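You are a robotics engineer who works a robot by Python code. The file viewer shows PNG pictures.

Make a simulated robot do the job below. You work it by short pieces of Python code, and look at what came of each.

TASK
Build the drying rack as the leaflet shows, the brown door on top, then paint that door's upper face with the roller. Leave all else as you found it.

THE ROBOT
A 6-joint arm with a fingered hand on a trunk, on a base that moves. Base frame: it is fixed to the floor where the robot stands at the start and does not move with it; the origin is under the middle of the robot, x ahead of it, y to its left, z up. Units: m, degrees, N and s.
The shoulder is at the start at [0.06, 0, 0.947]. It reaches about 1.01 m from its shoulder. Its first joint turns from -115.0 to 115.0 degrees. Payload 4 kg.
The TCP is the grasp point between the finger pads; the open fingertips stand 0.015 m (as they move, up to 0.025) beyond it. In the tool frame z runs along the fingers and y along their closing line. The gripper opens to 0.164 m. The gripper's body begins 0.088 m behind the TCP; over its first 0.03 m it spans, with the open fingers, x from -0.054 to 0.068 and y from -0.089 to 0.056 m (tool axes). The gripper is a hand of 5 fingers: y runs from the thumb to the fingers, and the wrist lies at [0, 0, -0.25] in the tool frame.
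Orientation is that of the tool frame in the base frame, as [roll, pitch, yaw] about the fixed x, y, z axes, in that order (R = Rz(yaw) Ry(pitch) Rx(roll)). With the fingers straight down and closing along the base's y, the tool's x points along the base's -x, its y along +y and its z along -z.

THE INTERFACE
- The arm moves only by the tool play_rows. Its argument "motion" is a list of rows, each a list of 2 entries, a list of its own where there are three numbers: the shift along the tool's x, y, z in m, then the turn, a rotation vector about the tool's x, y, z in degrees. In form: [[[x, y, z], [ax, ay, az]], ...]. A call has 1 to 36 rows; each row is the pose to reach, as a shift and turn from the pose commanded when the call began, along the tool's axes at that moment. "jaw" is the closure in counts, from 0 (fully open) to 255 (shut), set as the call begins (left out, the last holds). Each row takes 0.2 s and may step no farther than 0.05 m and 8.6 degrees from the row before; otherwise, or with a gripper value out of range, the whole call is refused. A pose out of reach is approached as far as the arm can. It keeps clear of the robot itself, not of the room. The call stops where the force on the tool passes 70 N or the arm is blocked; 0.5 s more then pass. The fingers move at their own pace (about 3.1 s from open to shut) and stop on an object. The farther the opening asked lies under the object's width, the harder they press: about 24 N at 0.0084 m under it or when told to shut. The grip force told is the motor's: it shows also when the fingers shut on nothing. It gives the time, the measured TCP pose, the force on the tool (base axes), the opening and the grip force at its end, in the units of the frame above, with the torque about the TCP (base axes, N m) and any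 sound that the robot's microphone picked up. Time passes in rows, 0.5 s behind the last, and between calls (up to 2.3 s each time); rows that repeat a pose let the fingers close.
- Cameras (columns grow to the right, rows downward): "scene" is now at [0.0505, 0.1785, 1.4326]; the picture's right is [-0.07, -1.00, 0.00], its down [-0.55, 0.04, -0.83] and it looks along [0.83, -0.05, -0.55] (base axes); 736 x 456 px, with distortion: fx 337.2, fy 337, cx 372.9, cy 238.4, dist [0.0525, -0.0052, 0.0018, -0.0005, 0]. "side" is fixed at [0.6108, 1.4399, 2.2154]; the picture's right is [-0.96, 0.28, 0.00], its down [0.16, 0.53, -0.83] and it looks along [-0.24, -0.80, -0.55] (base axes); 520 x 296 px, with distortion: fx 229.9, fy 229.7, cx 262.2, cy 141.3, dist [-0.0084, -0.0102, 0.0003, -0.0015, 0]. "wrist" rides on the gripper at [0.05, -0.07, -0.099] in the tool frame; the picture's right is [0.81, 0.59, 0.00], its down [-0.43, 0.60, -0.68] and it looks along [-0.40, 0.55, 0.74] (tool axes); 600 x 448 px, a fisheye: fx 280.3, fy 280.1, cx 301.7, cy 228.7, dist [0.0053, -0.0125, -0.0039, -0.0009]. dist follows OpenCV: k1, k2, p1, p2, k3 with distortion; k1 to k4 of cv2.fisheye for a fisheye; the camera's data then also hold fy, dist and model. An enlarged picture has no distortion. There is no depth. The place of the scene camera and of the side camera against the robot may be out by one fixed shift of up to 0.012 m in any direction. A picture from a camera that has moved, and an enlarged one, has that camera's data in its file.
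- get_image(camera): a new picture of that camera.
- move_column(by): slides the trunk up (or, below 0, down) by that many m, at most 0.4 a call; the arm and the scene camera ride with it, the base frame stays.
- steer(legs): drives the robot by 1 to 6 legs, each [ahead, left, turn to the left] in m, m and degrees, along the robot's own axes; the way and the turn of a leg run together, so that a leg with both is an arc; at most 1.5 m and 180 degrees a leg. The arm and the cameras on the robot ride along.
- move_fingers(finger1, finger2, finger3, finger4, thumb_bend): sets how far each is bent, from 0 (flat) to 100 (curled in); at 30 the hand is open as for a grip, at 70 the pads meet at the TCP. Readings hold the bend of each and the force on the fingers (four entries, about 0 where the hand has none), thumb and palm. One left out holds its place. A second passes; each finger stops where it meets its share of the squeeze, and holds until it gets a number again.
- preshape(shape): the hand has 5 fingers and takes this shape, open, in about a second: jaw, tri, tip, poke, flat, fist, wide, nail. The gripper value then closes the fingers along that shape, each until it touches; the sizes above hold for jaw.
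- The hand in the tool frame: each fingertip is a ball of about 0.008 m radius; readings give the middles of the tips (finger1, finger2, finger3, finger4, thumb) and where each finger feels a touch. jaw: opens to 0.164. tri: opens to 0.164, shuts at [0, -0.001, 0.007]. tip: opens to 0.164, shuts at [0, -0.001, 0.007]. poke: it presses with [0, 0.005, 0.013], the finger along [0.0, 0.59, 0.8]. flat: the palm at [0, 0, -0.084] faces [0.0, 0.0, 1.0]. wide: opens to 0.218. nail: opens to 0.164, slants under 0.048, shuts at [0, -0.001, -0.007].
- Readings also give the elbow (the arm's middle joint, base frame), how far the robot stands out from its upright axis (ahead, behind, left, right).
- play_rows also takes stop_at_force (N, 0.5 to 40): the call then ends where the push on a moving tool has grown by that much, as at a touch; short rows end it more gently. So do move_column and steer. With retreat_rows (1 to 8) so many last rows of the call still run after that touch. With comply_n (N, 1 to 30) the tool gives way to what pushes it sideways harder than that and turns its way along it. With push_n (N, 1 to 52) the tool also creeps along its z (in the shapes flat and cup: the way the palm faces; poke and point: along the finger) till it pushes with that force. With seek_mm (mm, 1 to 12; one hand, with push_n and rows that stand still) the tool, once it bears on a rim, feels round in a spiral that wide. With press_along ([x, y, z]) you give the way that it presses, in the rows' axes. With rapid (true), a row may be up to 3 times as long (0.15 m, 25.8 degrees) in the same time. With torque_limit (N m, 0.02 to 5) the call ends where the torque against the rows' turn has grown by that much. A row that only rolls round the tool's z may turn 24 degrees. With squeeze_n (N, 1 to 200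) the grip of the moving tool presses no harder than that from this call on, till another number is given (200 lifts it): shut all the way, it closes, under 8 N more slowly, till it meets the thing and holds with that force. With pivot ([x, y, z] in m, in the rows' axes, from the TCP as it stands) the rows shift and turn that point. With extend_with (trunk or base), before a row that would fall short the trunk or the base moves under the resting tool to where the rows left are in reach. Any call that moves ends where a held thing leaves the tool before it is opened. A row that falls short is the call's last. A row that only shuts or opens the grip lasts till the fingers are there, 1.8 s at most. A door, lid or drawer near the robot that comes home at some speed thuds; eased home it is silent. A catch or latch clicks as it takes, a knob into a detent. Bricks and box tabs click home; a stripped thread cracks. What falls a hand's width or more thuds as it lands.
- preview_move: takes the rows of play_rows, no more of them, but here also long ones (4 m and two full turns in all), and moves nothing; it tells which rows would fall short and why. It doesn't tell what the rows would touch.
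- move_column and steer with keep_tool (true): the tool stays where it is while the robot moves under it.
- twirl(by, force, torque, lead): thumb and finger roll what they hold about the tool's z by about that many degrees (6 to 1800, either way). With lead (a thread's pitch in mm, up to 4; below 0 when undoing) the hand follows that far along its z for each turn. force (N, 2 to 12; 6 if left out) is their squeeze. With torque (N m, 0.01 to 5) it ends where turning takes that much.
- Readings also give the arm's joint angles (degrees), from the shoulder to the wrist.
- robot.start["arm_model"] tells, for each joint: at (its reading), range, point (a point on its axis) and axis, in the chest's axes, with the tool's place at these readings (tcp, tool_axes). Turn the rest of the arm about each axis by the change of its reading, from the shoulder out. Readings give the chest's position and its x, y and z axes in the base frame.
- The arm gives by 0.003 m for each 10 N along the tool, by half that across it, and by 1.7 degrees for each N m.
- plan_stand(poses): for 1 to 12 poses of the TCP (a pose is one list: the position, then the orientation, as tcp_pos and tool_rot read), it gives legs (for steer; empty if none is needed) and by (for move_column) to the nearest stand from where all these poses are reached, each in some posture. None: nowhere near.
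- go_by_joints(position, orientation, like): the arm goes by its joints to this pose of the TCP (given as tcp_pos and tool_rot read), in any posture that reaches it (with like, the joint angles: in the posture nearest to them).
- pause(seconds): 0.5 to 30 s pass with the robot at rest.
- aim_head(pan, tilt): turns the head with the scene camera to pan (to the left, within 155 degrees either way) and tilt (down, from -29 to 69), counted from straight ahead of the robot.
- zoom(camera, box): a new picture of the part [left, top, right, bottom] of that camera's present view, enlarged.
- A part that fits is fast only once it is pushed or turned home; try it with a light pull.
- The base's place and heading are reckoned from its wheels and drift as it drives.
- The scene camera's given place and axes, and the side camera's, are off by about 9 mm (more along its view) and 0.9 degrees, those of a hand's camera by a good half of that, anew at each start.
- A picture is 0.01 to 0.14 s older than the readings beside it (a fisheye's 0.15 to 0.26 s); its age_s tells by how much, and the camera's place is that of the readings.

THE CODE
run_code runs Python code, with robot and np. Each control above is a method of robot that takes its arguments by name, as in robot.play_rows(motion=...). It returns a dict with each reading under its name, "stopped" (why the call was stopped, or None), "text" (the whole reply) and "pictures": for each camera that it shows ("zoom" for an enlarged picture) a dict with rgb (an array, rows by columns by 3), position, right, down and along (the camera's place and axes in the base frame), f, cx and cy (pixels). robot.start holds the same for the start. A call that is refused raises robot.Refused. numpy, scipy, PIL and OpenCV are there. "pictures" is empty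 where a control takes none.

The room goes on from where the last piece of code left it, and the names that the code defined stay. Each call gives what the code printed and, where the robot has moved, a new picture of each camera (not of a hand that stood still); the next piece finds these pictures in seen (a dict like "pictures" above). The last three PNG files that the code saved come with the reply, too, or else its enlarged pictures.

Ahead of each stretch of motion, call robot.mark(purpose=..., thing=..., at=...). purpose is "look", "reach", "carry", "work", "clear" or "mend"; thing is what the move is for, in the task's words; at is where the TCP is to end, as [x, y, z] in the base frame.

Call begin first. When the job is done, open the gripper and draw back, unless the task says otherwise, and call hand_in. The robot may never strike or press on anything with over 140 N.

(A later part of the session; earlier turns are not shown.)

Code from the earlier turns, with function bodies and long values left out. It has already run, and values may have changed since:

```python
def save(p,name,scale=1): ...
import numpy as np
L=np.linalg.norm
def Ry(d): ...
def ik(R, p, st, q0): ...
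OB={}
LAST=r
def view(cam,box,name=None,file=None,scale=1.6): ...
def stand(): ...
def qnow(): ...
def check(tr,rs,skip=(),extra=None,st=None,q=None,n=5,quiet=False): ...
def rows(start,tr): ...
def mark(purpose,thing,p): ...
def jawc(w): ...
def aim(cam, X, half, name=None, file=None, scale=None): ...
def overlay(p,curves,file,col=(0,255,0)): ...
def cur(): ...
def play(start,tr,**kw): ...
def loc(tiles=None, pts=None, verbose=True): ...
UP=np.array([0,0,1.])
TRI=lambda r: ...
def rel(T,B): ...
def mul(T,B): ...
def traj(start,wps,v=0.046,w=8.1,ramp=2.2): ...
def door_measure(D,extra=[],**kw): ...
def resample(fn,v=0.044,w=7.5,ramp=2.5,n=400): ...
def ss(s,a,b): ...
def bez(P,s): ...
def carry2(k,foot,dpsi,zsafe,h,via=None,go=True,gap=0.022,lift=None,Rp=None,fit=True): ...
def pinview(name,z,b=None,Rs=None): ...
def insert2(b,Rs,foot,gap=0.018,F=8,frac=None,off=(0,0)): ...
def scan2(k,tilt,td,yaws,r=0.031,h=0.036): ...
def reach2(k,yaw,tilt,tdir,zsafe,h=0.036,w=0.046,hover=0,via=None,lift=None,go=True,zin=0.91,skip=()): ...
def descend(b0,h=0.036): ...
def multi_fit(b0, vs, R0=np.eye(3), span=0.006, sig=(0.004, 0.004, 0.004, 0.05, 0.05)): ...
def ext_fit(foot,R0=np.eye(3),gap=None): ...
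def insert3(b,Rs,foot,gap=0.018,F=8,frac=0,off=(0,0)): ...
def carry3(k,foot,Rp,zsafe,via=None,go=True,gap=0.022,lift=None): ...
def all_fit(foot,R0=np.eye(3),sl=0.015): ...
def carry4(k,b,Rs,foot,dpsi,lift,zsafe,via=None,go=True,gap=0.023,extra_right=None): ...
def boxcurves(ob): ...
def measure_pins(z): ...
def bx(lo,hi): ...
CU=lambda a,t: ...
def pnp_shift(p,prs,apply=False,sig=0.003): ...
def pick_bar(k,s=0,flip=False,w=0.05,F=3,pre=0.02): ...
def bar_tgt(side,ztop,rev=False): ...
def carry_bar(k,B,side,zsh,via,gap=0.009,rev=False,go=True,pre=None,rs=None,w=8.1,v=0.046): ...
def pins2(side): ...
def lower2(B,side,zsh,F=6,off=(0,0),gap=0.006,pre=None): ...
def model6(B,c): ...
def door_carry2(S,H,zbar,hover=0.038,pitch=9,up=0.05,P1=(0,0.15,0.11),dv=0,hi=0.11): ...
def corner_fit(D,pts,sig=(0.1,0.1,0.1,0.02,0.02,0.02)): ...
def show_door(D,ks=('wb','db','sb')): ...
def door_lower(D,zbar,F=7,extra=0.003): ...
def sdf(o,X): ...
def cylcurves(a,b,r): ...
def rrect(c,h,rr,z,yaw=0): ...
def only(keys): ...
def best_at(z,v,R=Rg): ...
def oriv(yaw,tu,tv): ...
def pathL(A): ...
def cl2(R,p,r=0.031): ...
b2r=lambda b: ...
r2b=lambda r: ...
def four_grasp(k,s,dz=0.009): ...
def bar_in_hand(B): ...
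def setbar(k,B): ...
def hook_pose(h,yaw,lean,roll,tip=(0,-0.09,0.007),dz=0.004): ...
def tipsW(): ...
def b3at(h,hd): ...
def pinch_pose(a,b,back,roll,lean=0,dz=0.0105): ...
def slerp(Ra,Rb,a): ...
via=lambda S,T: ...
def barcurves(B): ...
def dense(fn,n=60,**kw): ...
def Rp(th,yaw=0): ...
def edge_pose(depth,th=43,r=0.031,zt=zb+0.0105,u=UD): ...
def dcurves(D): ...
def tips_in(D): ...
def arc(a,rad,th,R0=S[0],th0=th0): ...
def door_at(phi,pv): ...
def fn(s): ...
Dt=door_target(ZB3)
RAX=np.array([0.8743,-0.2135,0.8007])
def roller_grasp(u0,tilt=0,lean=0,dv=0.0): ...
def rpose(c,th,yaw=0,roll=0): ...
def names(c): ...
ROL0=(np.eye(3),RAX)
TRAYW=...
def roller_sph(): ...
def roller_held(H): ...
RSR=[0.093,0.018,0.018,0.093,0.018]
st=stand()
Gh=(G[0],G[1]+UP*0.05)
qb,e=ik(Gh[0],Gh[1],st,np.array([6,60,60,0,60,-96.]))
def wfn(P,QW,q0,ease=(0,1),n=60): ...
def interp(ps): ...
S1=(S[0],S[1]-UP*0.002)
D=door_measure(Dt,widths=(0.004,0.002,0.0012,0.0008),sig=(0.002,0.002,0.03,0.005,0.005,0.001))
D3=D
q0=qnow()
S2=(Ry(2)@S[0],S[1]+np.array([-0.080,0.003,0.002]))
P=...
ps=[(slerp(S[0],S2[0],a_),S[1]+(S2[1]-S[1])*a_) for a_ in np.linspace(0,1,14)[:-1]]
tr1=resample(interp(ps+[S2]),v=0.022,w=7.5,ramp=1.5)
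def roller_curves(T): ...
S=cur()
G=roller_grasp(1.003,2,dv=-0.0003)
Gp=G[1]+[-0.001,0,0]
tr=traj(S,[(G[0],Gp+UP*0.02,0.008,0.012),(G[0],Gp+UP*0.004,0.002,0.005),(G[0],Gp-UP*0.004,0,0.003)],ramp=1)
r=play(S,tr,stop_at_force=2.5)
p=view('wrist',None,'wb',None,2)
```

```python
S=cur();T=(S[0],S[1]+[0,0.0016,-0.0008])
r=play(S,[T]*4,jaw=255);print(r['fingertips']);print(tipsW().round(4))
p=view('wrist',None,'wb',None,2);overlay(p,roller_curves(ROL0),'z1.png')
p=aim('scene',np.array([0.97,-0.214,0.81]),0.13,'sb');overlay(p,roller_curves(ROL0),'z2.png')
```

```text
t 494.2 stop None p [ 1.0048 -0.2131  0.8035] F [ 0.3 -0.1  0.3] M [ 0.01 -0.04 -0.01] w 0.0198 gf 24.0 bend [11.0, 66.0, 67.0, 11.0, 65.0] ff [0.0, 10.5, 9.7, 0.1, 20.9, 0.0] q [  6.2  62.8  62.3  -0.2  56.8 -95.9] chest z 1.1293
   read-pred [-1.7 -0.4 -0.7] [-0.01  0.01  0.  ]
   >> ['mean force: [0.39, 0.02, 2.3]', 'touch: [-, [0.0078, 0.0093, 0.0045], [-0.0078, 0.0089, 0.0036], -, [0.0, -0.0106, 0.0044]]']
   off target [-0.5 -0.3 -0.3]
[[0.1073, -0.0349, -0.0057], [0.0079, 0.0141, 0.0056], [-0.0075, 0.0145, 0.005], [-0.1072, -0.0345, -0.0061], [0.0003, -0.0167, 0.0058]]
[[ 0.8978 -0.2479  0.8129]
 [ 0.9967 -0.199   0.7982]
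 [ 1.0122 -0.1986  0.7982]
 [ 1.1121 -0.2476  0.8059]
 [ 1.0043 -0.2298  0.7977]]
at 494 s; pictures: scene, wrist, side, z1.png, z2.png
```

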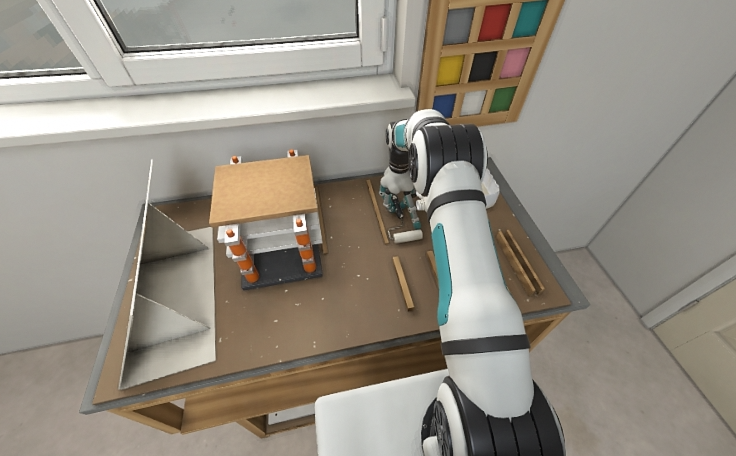

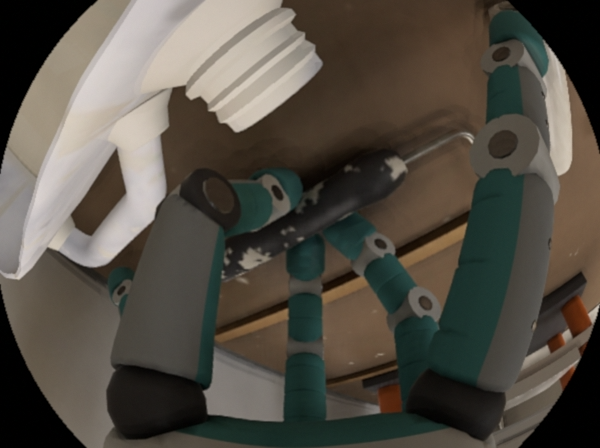

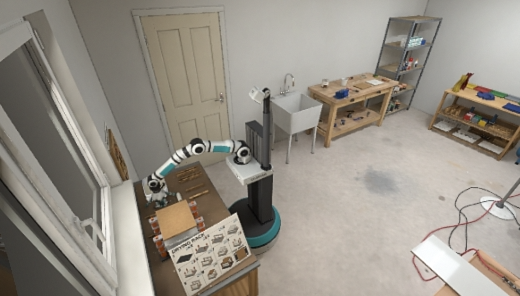

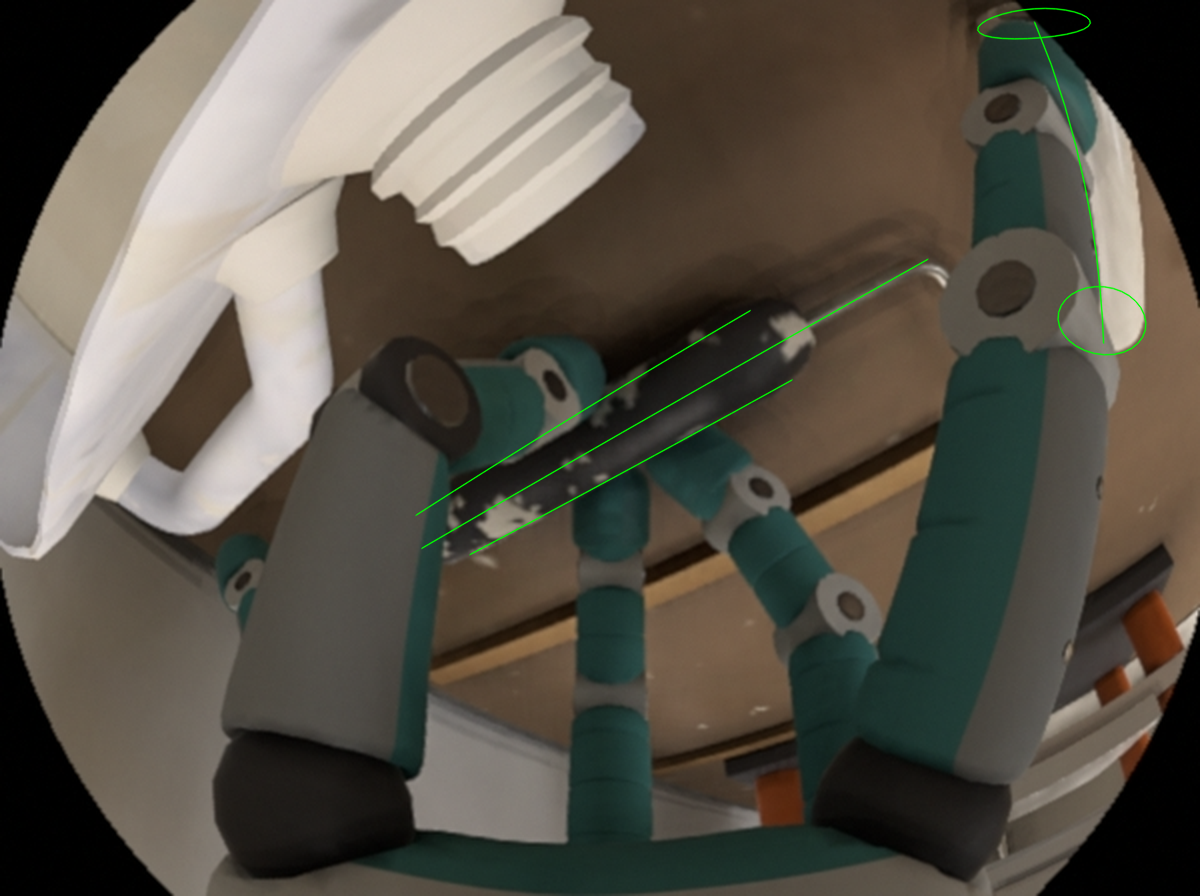

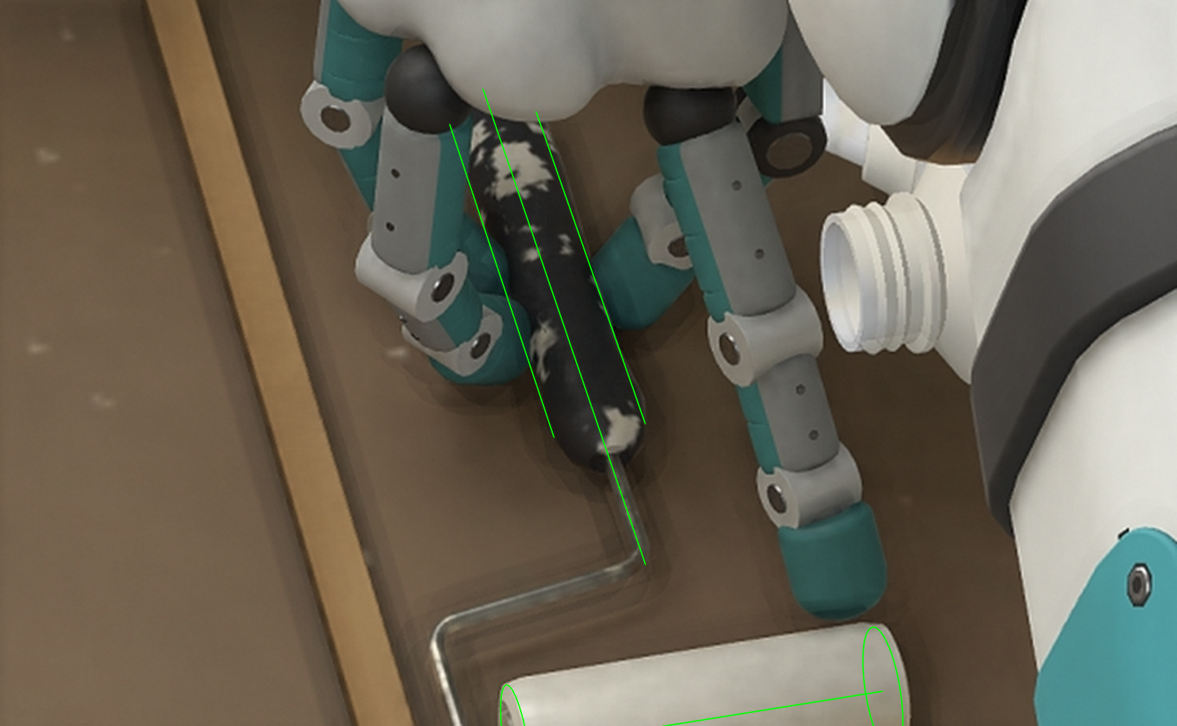

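```python
S=cur();HR=rel(S,ROL0);print(HR);GP=S
OB['tray']=TRAYW;ROB=OB.pop('roller')
fn=lambda s:rpose(RAX+np.array([0.012*s,0.004*s,0.03*s*s]),35*ss(s,0,1.0)**1.0 if False else 35*s)
tr=resample(fn,v=0.02,w=5,ramp=2)
check(tr,[0.1,0.018,0.018,0.1,0.018],extra=roller_held(HR),skip=('bench',))
mark('carry','roller',rpose([1.0,-0.343,0.806],50,-70)[1])
r=play(S,tr);print(r['fingertips'])
def roller_show(T,half=0.13,ks=('wrist','scene','side')):
    c=T[1]+T[0][:,0]*0.07
    for k,f,n in zip(ks,['z1.png','z2.png','z3.png'],[k[0]+'b' if k!='side' else 'db' for k in ks]):
        p=view('wrist',None,'wb',None,2) if k=='wrist' else aim(k,c,half,n)
        overlay(p,roller_curves(T),f)
roller_show(mul(cur(),HR))
```

```text
(array([[-0.9994,  0.0006,  0.0348],
       [ 0.0006,  1.    , -0.    ],
       [-0.0348,  0.    , -0.9994]]), array([ 0.1303, -0.0005,  0.0073]))
10 rows; ik err 0.0 qmin [   6.   35.   64.   -0.    9. -122.] qmax [  7.  62. 104.  26.  55. -96.] dq 8.0 
   [(0.0067, 'stick2', 'held', 0), (0.0096, 'tray', 'f5', 0), (0.054, 'bat2', 'held', 0), (0.055, 'bat1', 'held', 0), (0.0788, 'sample', 't4', 5)]
t 496.7 stop None p [ 0.991  -0.2087  0.9083] F [ 0.9  0.3 -1.2] M [ 0.03 -0.01  0.02] w 0.0204 gf 24.1 bend [17.0, 67.0, 67.0, 17.0, 65.0] ff [0.0, 13.2, 12.1, 0.0, 24.9, 0.0] q [   7.4   34.4  104.5   24.2    9.2 -120. ] chest z 1.1294
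   read-pred [-1.8  1.1  1.1] [-0.19  0.21 -0.31]
   >> ['touch: [-, [0.0093, 0.0077, 0.0053], [-0.0085, 0.0078, 0.0039], -, [-0.0004, -0.0115, 0.0054]]']
   off target [-0.6  0.3  0.5]
[[0.0999, -0.0321, 0.0009], [0.008, 0.0128, 0.0053], [-0.009, 0.0136, 0.0051], [-0.1003, -0.0317, 0.0006], [0.0003, -0.0167, 0.0058]]
at 497 s; pictures: scene, wrist, side, z1.png, z2.png, z3.png
```

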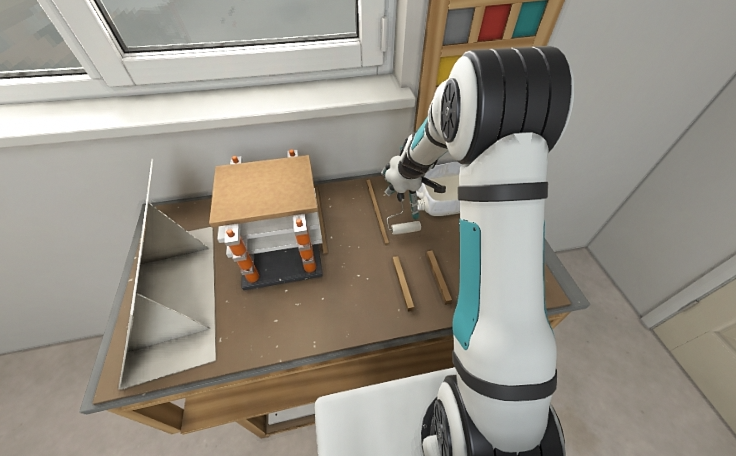

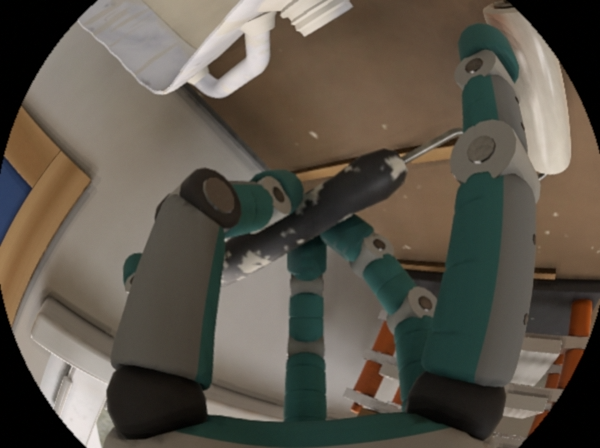

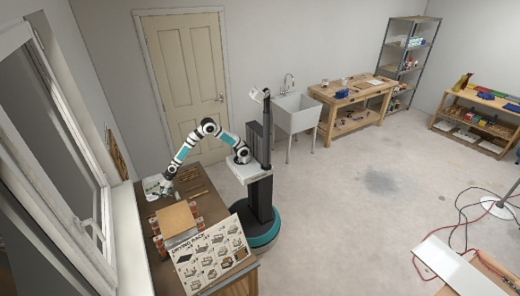

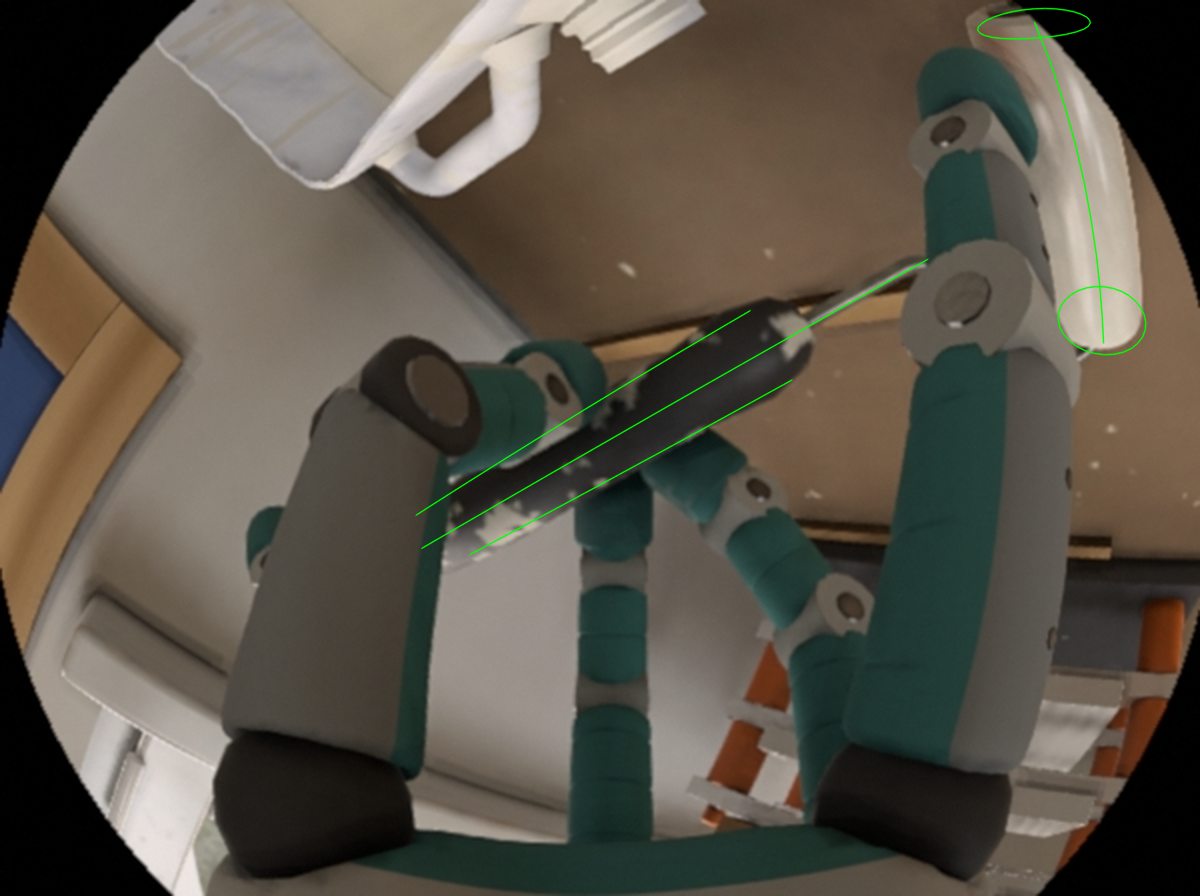

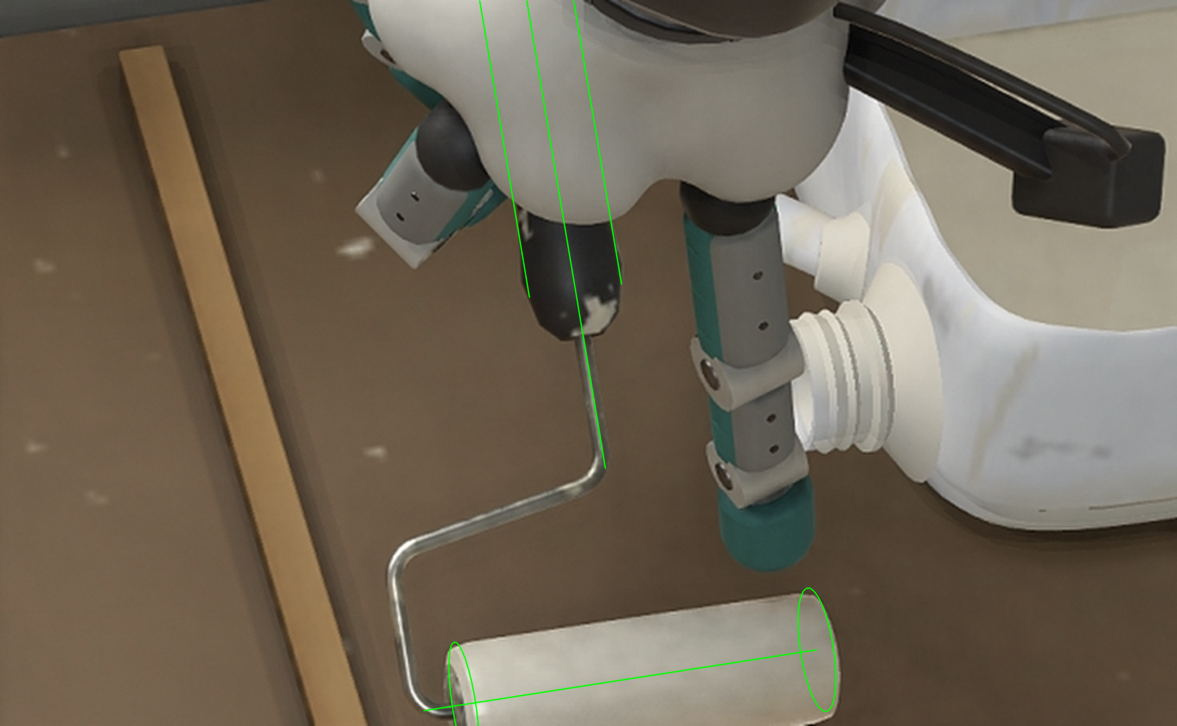

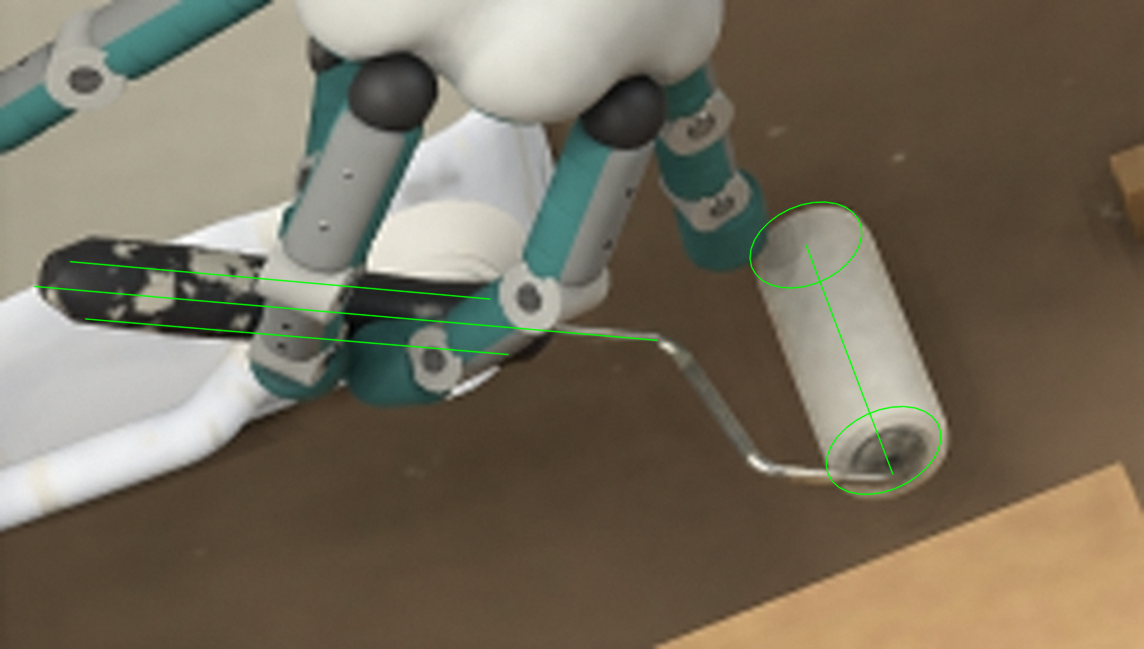

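```python
PSI=-72;THD=50;dv_=np.array([np.cos(np.radians(PSI)),np.sin(np.radians(PSI)),0])
C1=np.array([1.006,-0.348,0.803])
S=cur();q0=qnow();st=stand()
Ta=rpose(C1+UP*0.085,THD,PSI);Tb=rpose(C1+UP*0.025,THD,PSI)
qa,e=ik(Ta[0],Ta[1],st,np.array([11,50,75,-65,45,15.]));print(qa.round(),e,Ta[1])
P=[S[1],S[1]+[0,0,0.10],Ta[1]+[-0.02,0.12,0.07],Ta[1]+UP*0.045,Ta[1]]
ps=wfn(P,[q0[3:],np.array([-15,30,-70.]),qa[3:]],q0,(0.0,0.95))+[(Ta[0],Ta[1]+(Tb[1]-Ta[1])*a_) for a_ in np.linspace(0,1,10)[1:]]
tr=resample(interp(ps),v=0.036,w=7)
check(tr,RSR,extra=roller_held(HR))
print(np.round([mul(T,HR)[1] for T in tr],3).tolist())
print(robot.preview_move(motion=rows(S,tr))['text'][:100])
```

```text
[ 10.  48.  74. -60.  50.  10.] 3.1192073248980293e-10 [ 1.0317 -0.4256  0.9898]
17 rows; ik err 0.0 qmin [   7.   27.   74.  -64.    9. -120.] qmax [ 11.  53. 105.  24.  50.  16.] dq 15.0 
   [(0.0167, 'tray', 'held', 14), (0.0273, 'bench', 'held', 16), (0.034, 'stick2', 'held', 0), (0.0584, 'sill', 't4', 3), (0.0716, 'bat2', 'held', 0)]
[[0.886, -0.209, 0.838], [0.888, -0.211, 0.858], [0.892, -0.219, 0.888], [0.896, -0.231, 0.918], [0.901, -0.243, 0.937], [0.908, -0.253, 0.948], [0.916, -0.261, 0.953], [0.926, -0.27, 0.955], [0.937, -0.278, 0.952], [0.95, -0.288, 0.947], [0.964, -0.3, 0.94], [0.979, -0.313, 0.93], [0.995, -0.33, 0.917], [1.006, -0.348, 0.89], [1.006, -0.348, 0.856], [1.006, -0.348, 0.835], [1.006, -0.348, 0.828]]
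every row is in reach
fingertips at the last pose, as now bent (base frame): [[1.039, -0.121, 0.855]
at 497 s; pictures: scene, wrist, side
```

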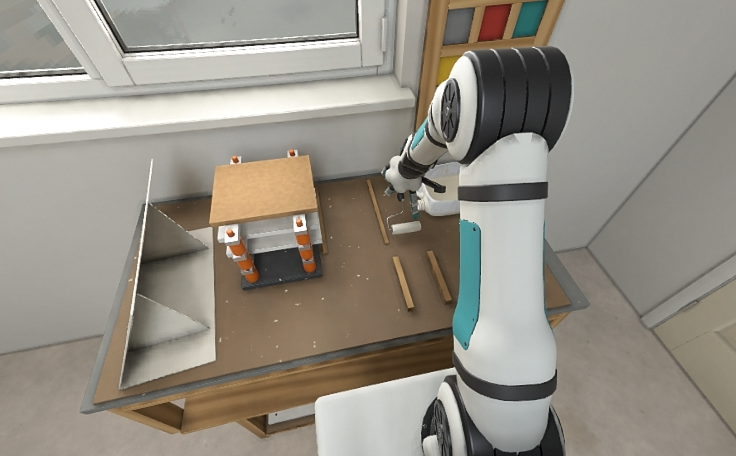

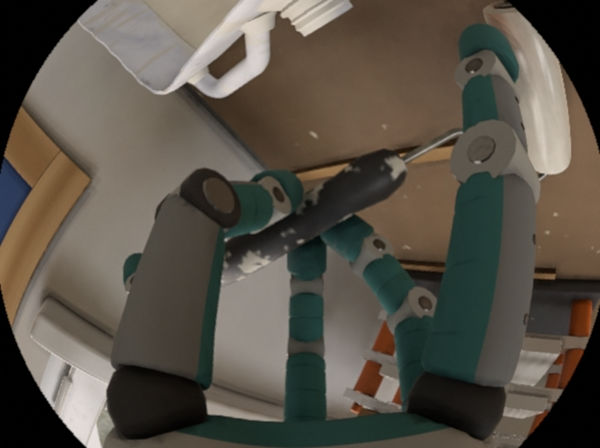

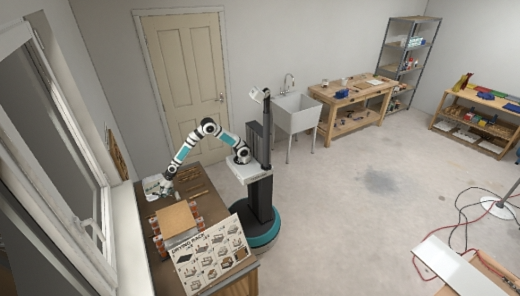

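```python
P=[S[1],S[1]+[0,0,0.08],Ta[1]+[-0.02,0.12,0.045],Ta[1]+UP*0.04,Ta[1]]
ps=wfn(P,[q0[3:],np.array([-15,30,-70.]),qa[3:]],q0,(0.0,0.95))+[(Ta[0],Ta[1]+(Tb[1]-Ta[1])*a_) for a_ in np.linspace(0,1,10)[1:]]
tr=resample(interp(ps),v=0.036,w=7)
e,bb,_=check(tr,RSR,extra=roller_held(HR))
assert bb[0][0]>0.012
r=play(S,tr);print(r['fingertips'])
roller_show(mul(cur(),HR),0.14)
```

```text
17 rows; ik err 0.0 qmin [   7.   29.   74.  -64.    9. -120.] qmax [ 11.  53. 105.  24.  50.  16.] dq 15.0 
   [(0.0167, 'tray', 'held', 14), (0.0273, 'bench', 'held', 16), (0.0337, 'stick2', 'held', 0), (0.0608, 'sill', 't4', 3), (0.0715, 'bat2', 'held', 0)]
t 500.7 stop None p [ 1.0325 -0.4257  0.9295] F [-0.2  0.3 -1.5] M [-0.05 -0.01  0.03] w 0.0201 gf 23.7 bend [17.0, 67.0, 67.0, 17.0, 65.0] ff [0.0, 14.4, 12.5, 0.0, 26.7, 0.0] q [  9.6  53.   74.  -63.8  47.2  15.8] chest z 1.1294
   read-pred [ 2.1 -0.4 -0.1] [-0.14  0.12  0.34]
   >> ['touch: [-, [0.01, 0.0083, 0.0052], [-0.0091, 0.0082, 0.0038], -, [0.0007, -0.0114, 0.0054]]']
   off target [ 0.8 -0.1 -0.3]
[[0.0999, -0.0321, 0.0009], [0.008, 0.014, 0.0063], [-0.009, 0.0136, 0.0051], [-0.1003, -0.0317, 0.0006], [0.0003, -0.0167, 0.0058]]
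at 501 s; pictures: scene, wrist, side, z1.png, z2.png, z3.png
```

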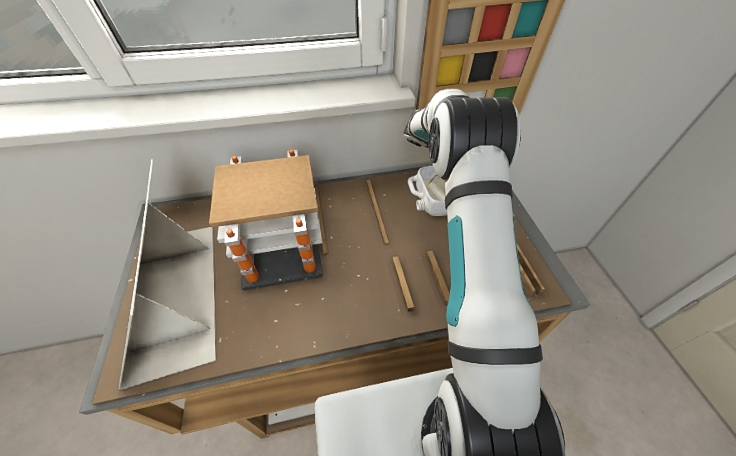

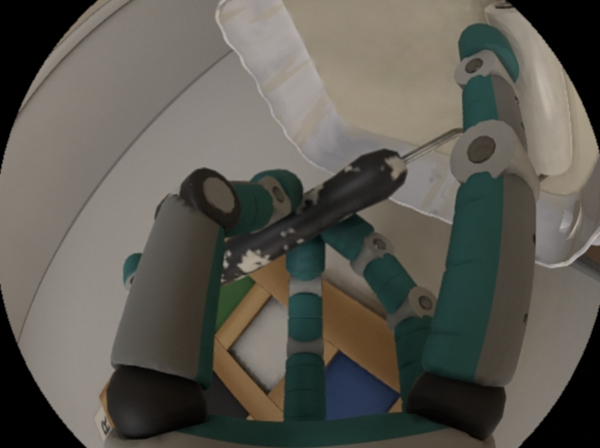

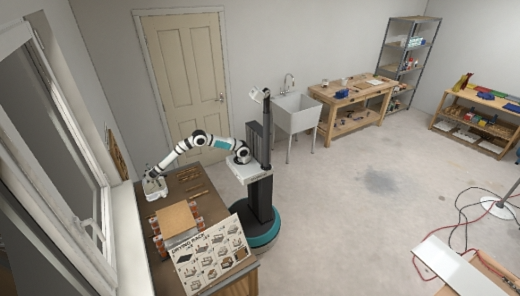

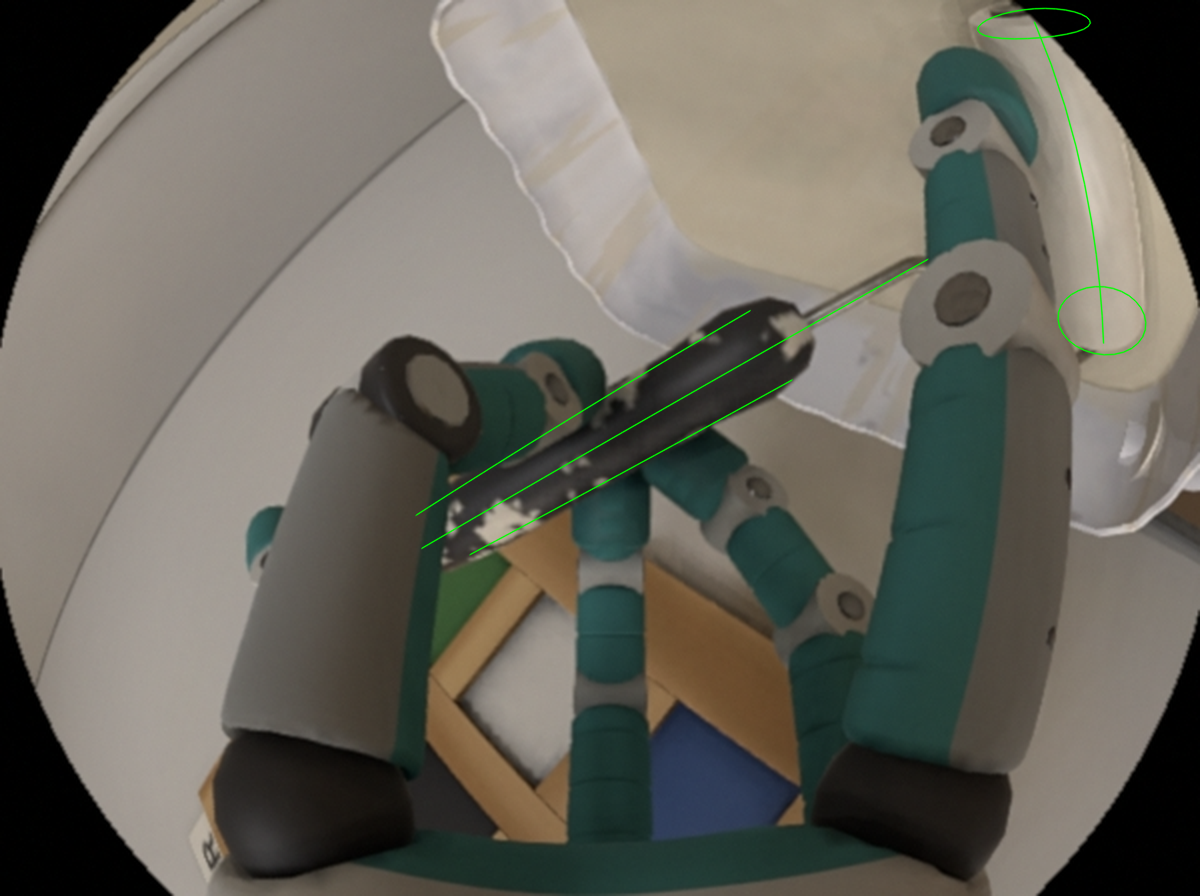

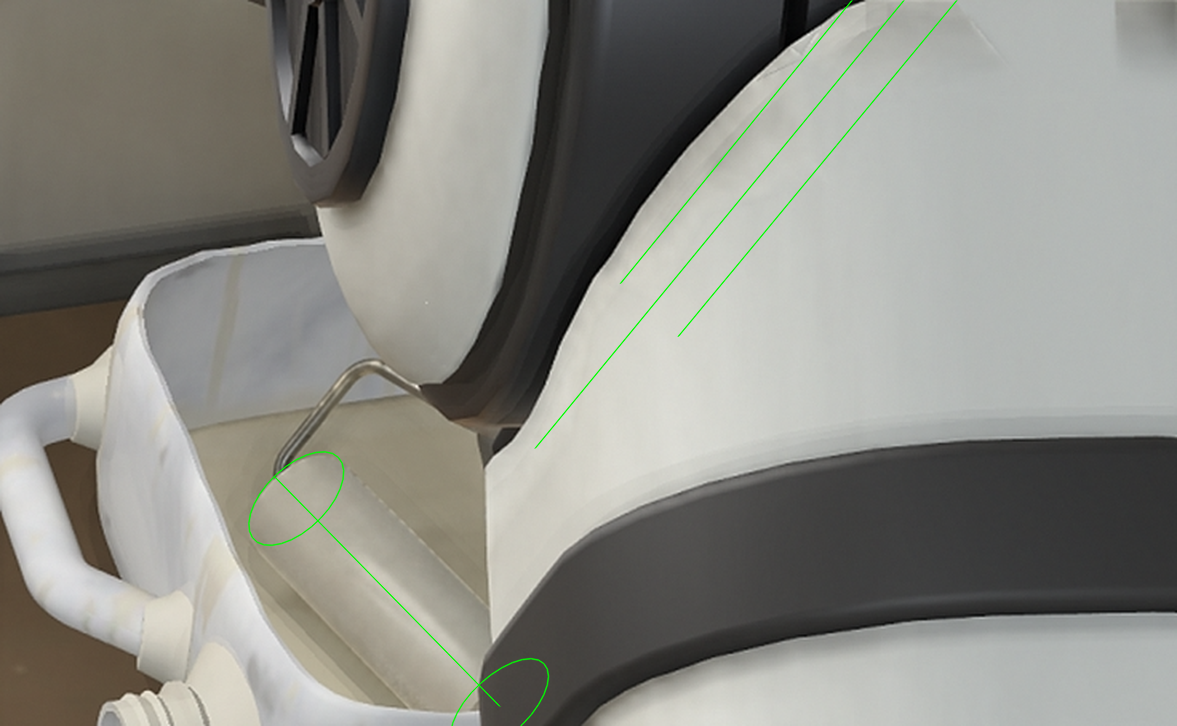

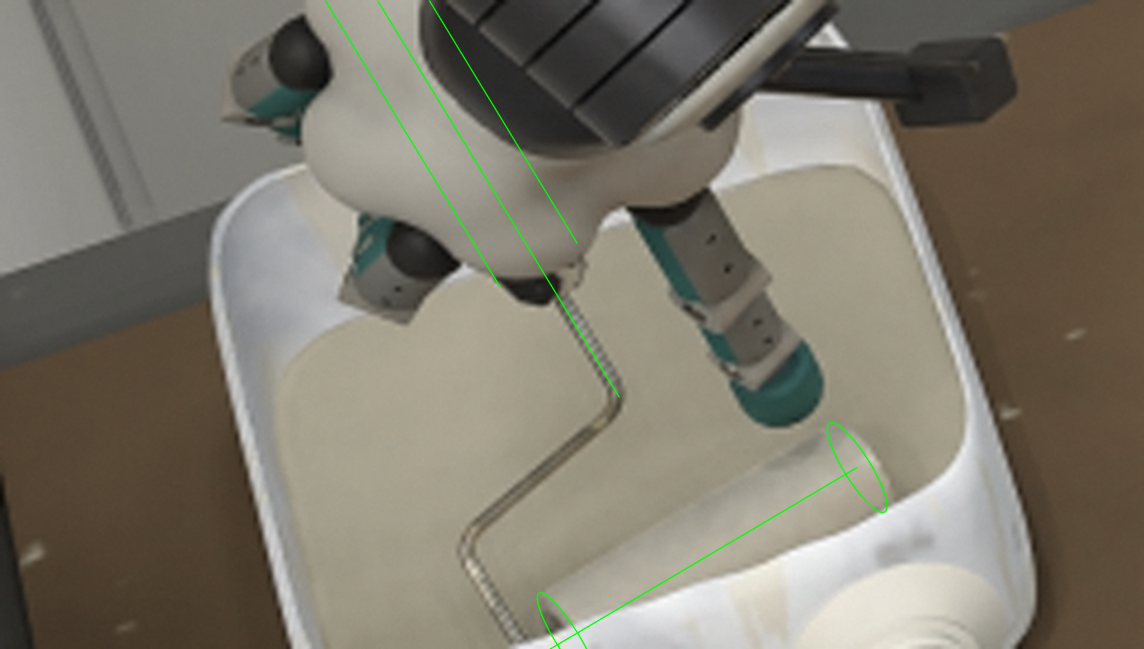

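```python
S=cur();F0=np.array(LAST['force'])
tr=traj(S,[(None,S[1]-UP*0.018,0.003,0.006),(None,S[1]-UP*0.032,0,0.003)],ramp=1)
mark('work','roller',S[1]-UP*0.025)
r=play(S,tr,stop_at_force=2);print(r['fingertips']);print('axis',mul(cur(),HR)[1])
roller_show(mul(cur(),HR),0.14)
```

```text
t 502.8 stop None p [ 1.032  -0.4256  0.8979] F [-0.4  0.3  1.1] M [ 0.11  0.01 -0.02] w 0.02 gf 24.0 bend [17.0, 67.0, 67.0, 17.0, 65.0] ff [0.0, 16.2, 11.3, 0.1, 27.4, 0.0] q [  9.7  56.   73.6 -65.8  46.1  18.8] chest z 1.1294
   read-pred [-0.9  0.1  1.8] [0.23 0.11 0.28]
   >> ['touch: [-, [0.009, 0.008, 0.0048], [-0.0094, 0.0081, 0.005], -, [0.0, -0.0114, 0.0051]]']
   off target [-0.5  0.1  0.3]
[[0.0999, -0.0321, 0.0009], [0.0084, 0.0123, 0.0052], [-0.01, 0.0133, 0.006], [-0.1003, -0.0317, 0.0006], [0.0003, -0.0167, 0.0058]]
axis [ 1.0058 -0.348   0.7962]
at 503 s; pictures: scene, wrist, side, z1.png, z2.png, z3.png
```

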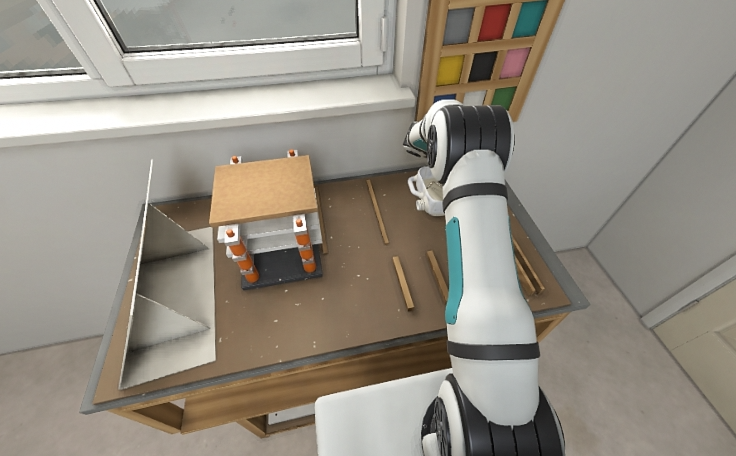

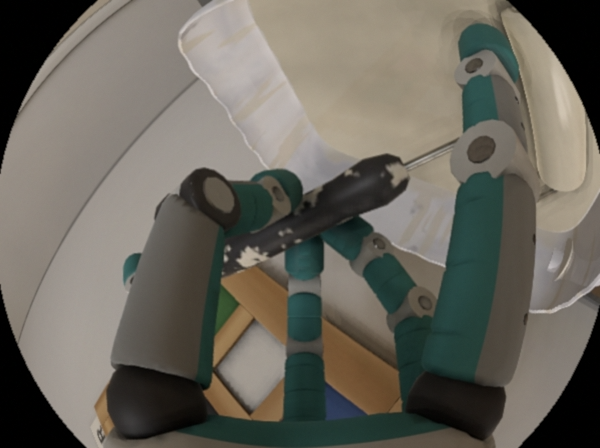

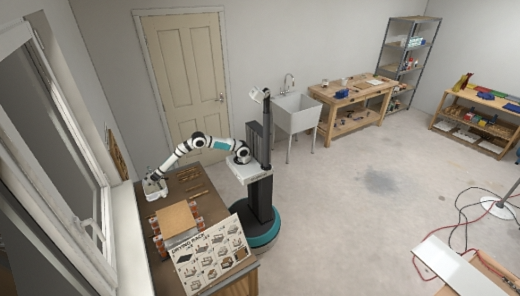

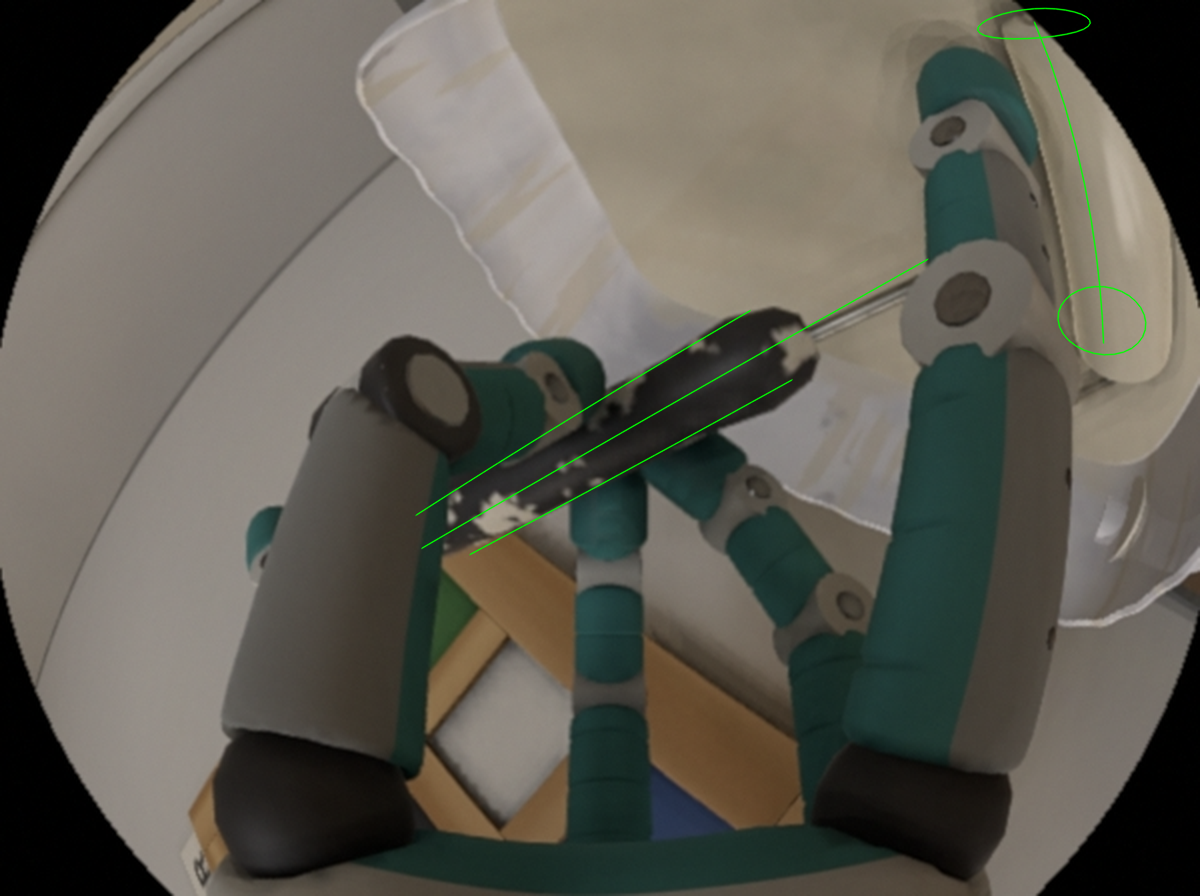

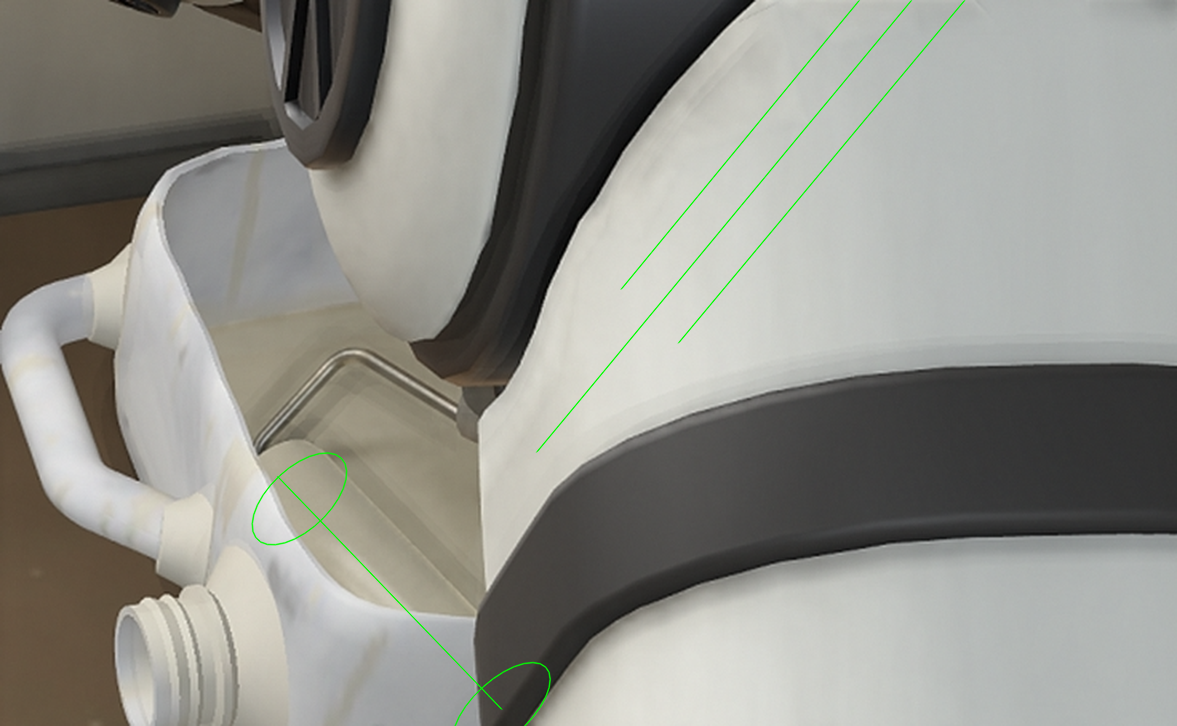

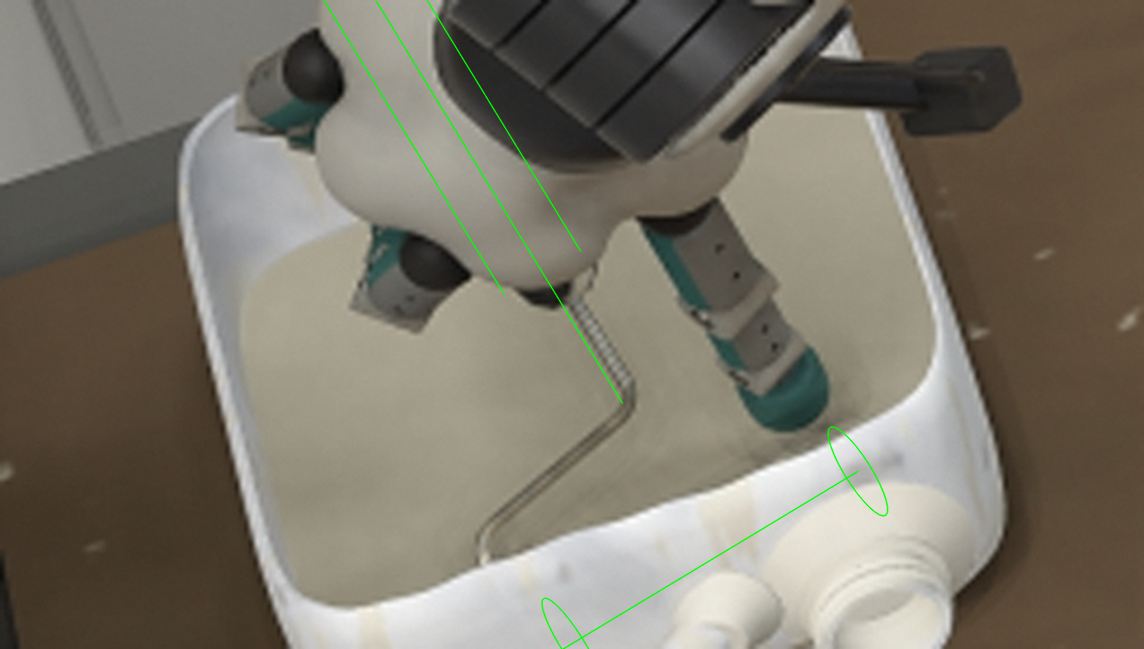

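```python
S=cur()
tr=traj(S,[(None,S[1]+dv_*0.082+UP*0.0035,0,0.016),(None,S[1]+dv_*0.035+UP*0.0035,0.004,0.016),(None,S[1]+dv_*0.025+UP*0.045,0,0.014)],ramp=2)
check(tr,[0.105,0.018,0.018,0.105,0.018],extra=roller_held(HR),skip=('bench',))
r=play(S,tr);print(r['fingertips']);print('axis',mul(cur(),HR)[1])
roller_show(mul(cur(),HR),0.14)
```

```text
17 rows; ik err 0.0 qmin [ 10.  54.  60. -66.  45.   8.] qmax [ 16.  63.  73. -61.  47.  19.] dq 3.0 
   [(0.0125, 'tray', 'held', 6), (0.0597, 'sample', 'f3', 6), (0.0947, 'wall', 'f3', 6), (0.0983, 'sill', 'arm', 4), (0.128, 'hold1', 'cam', 0)]
t 506.5 stop None p [ 1.0397 -0.4492  0.9424] F [-0.3 -0.2 -0.1] M [-0.02 -0.03 -0.03] w 0.0201 gf 24.0 bend [17.0, 67.0, 67.0, 17.0, 65.0] ff [0.1, 14.8, 12.4, 0.0, 27.5, 0.0] q [ 11.5  53.6  70.9 -62.2  47.   11.8] chest z 1.1294
   read-pred [-0.4  0.3 -0.7] [-0.18  0.08  0.03]
   >> ['touch: [-, [0.0089, 0.0089, 0.0049], [-0.0101, 0.0082, 0.0056], -, [0.0004, -0.0113, 0.0056]]']
   off target [-0.   0.2 -0.5]
[[0.0999, -0.0321, 0.0009], [0.0088, 0.0121, 0.0063], [-0.0091, 0.0132, 0.0051], [-0.1003, -0.0317, 0.0006], [0.0003, -0.0167, 0.0058]]
axis [ 1.0135 -0.3718  0.8406]
at 507 s; pictures: scene, wrist, side, z1.png, z2.png, z3.png
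```

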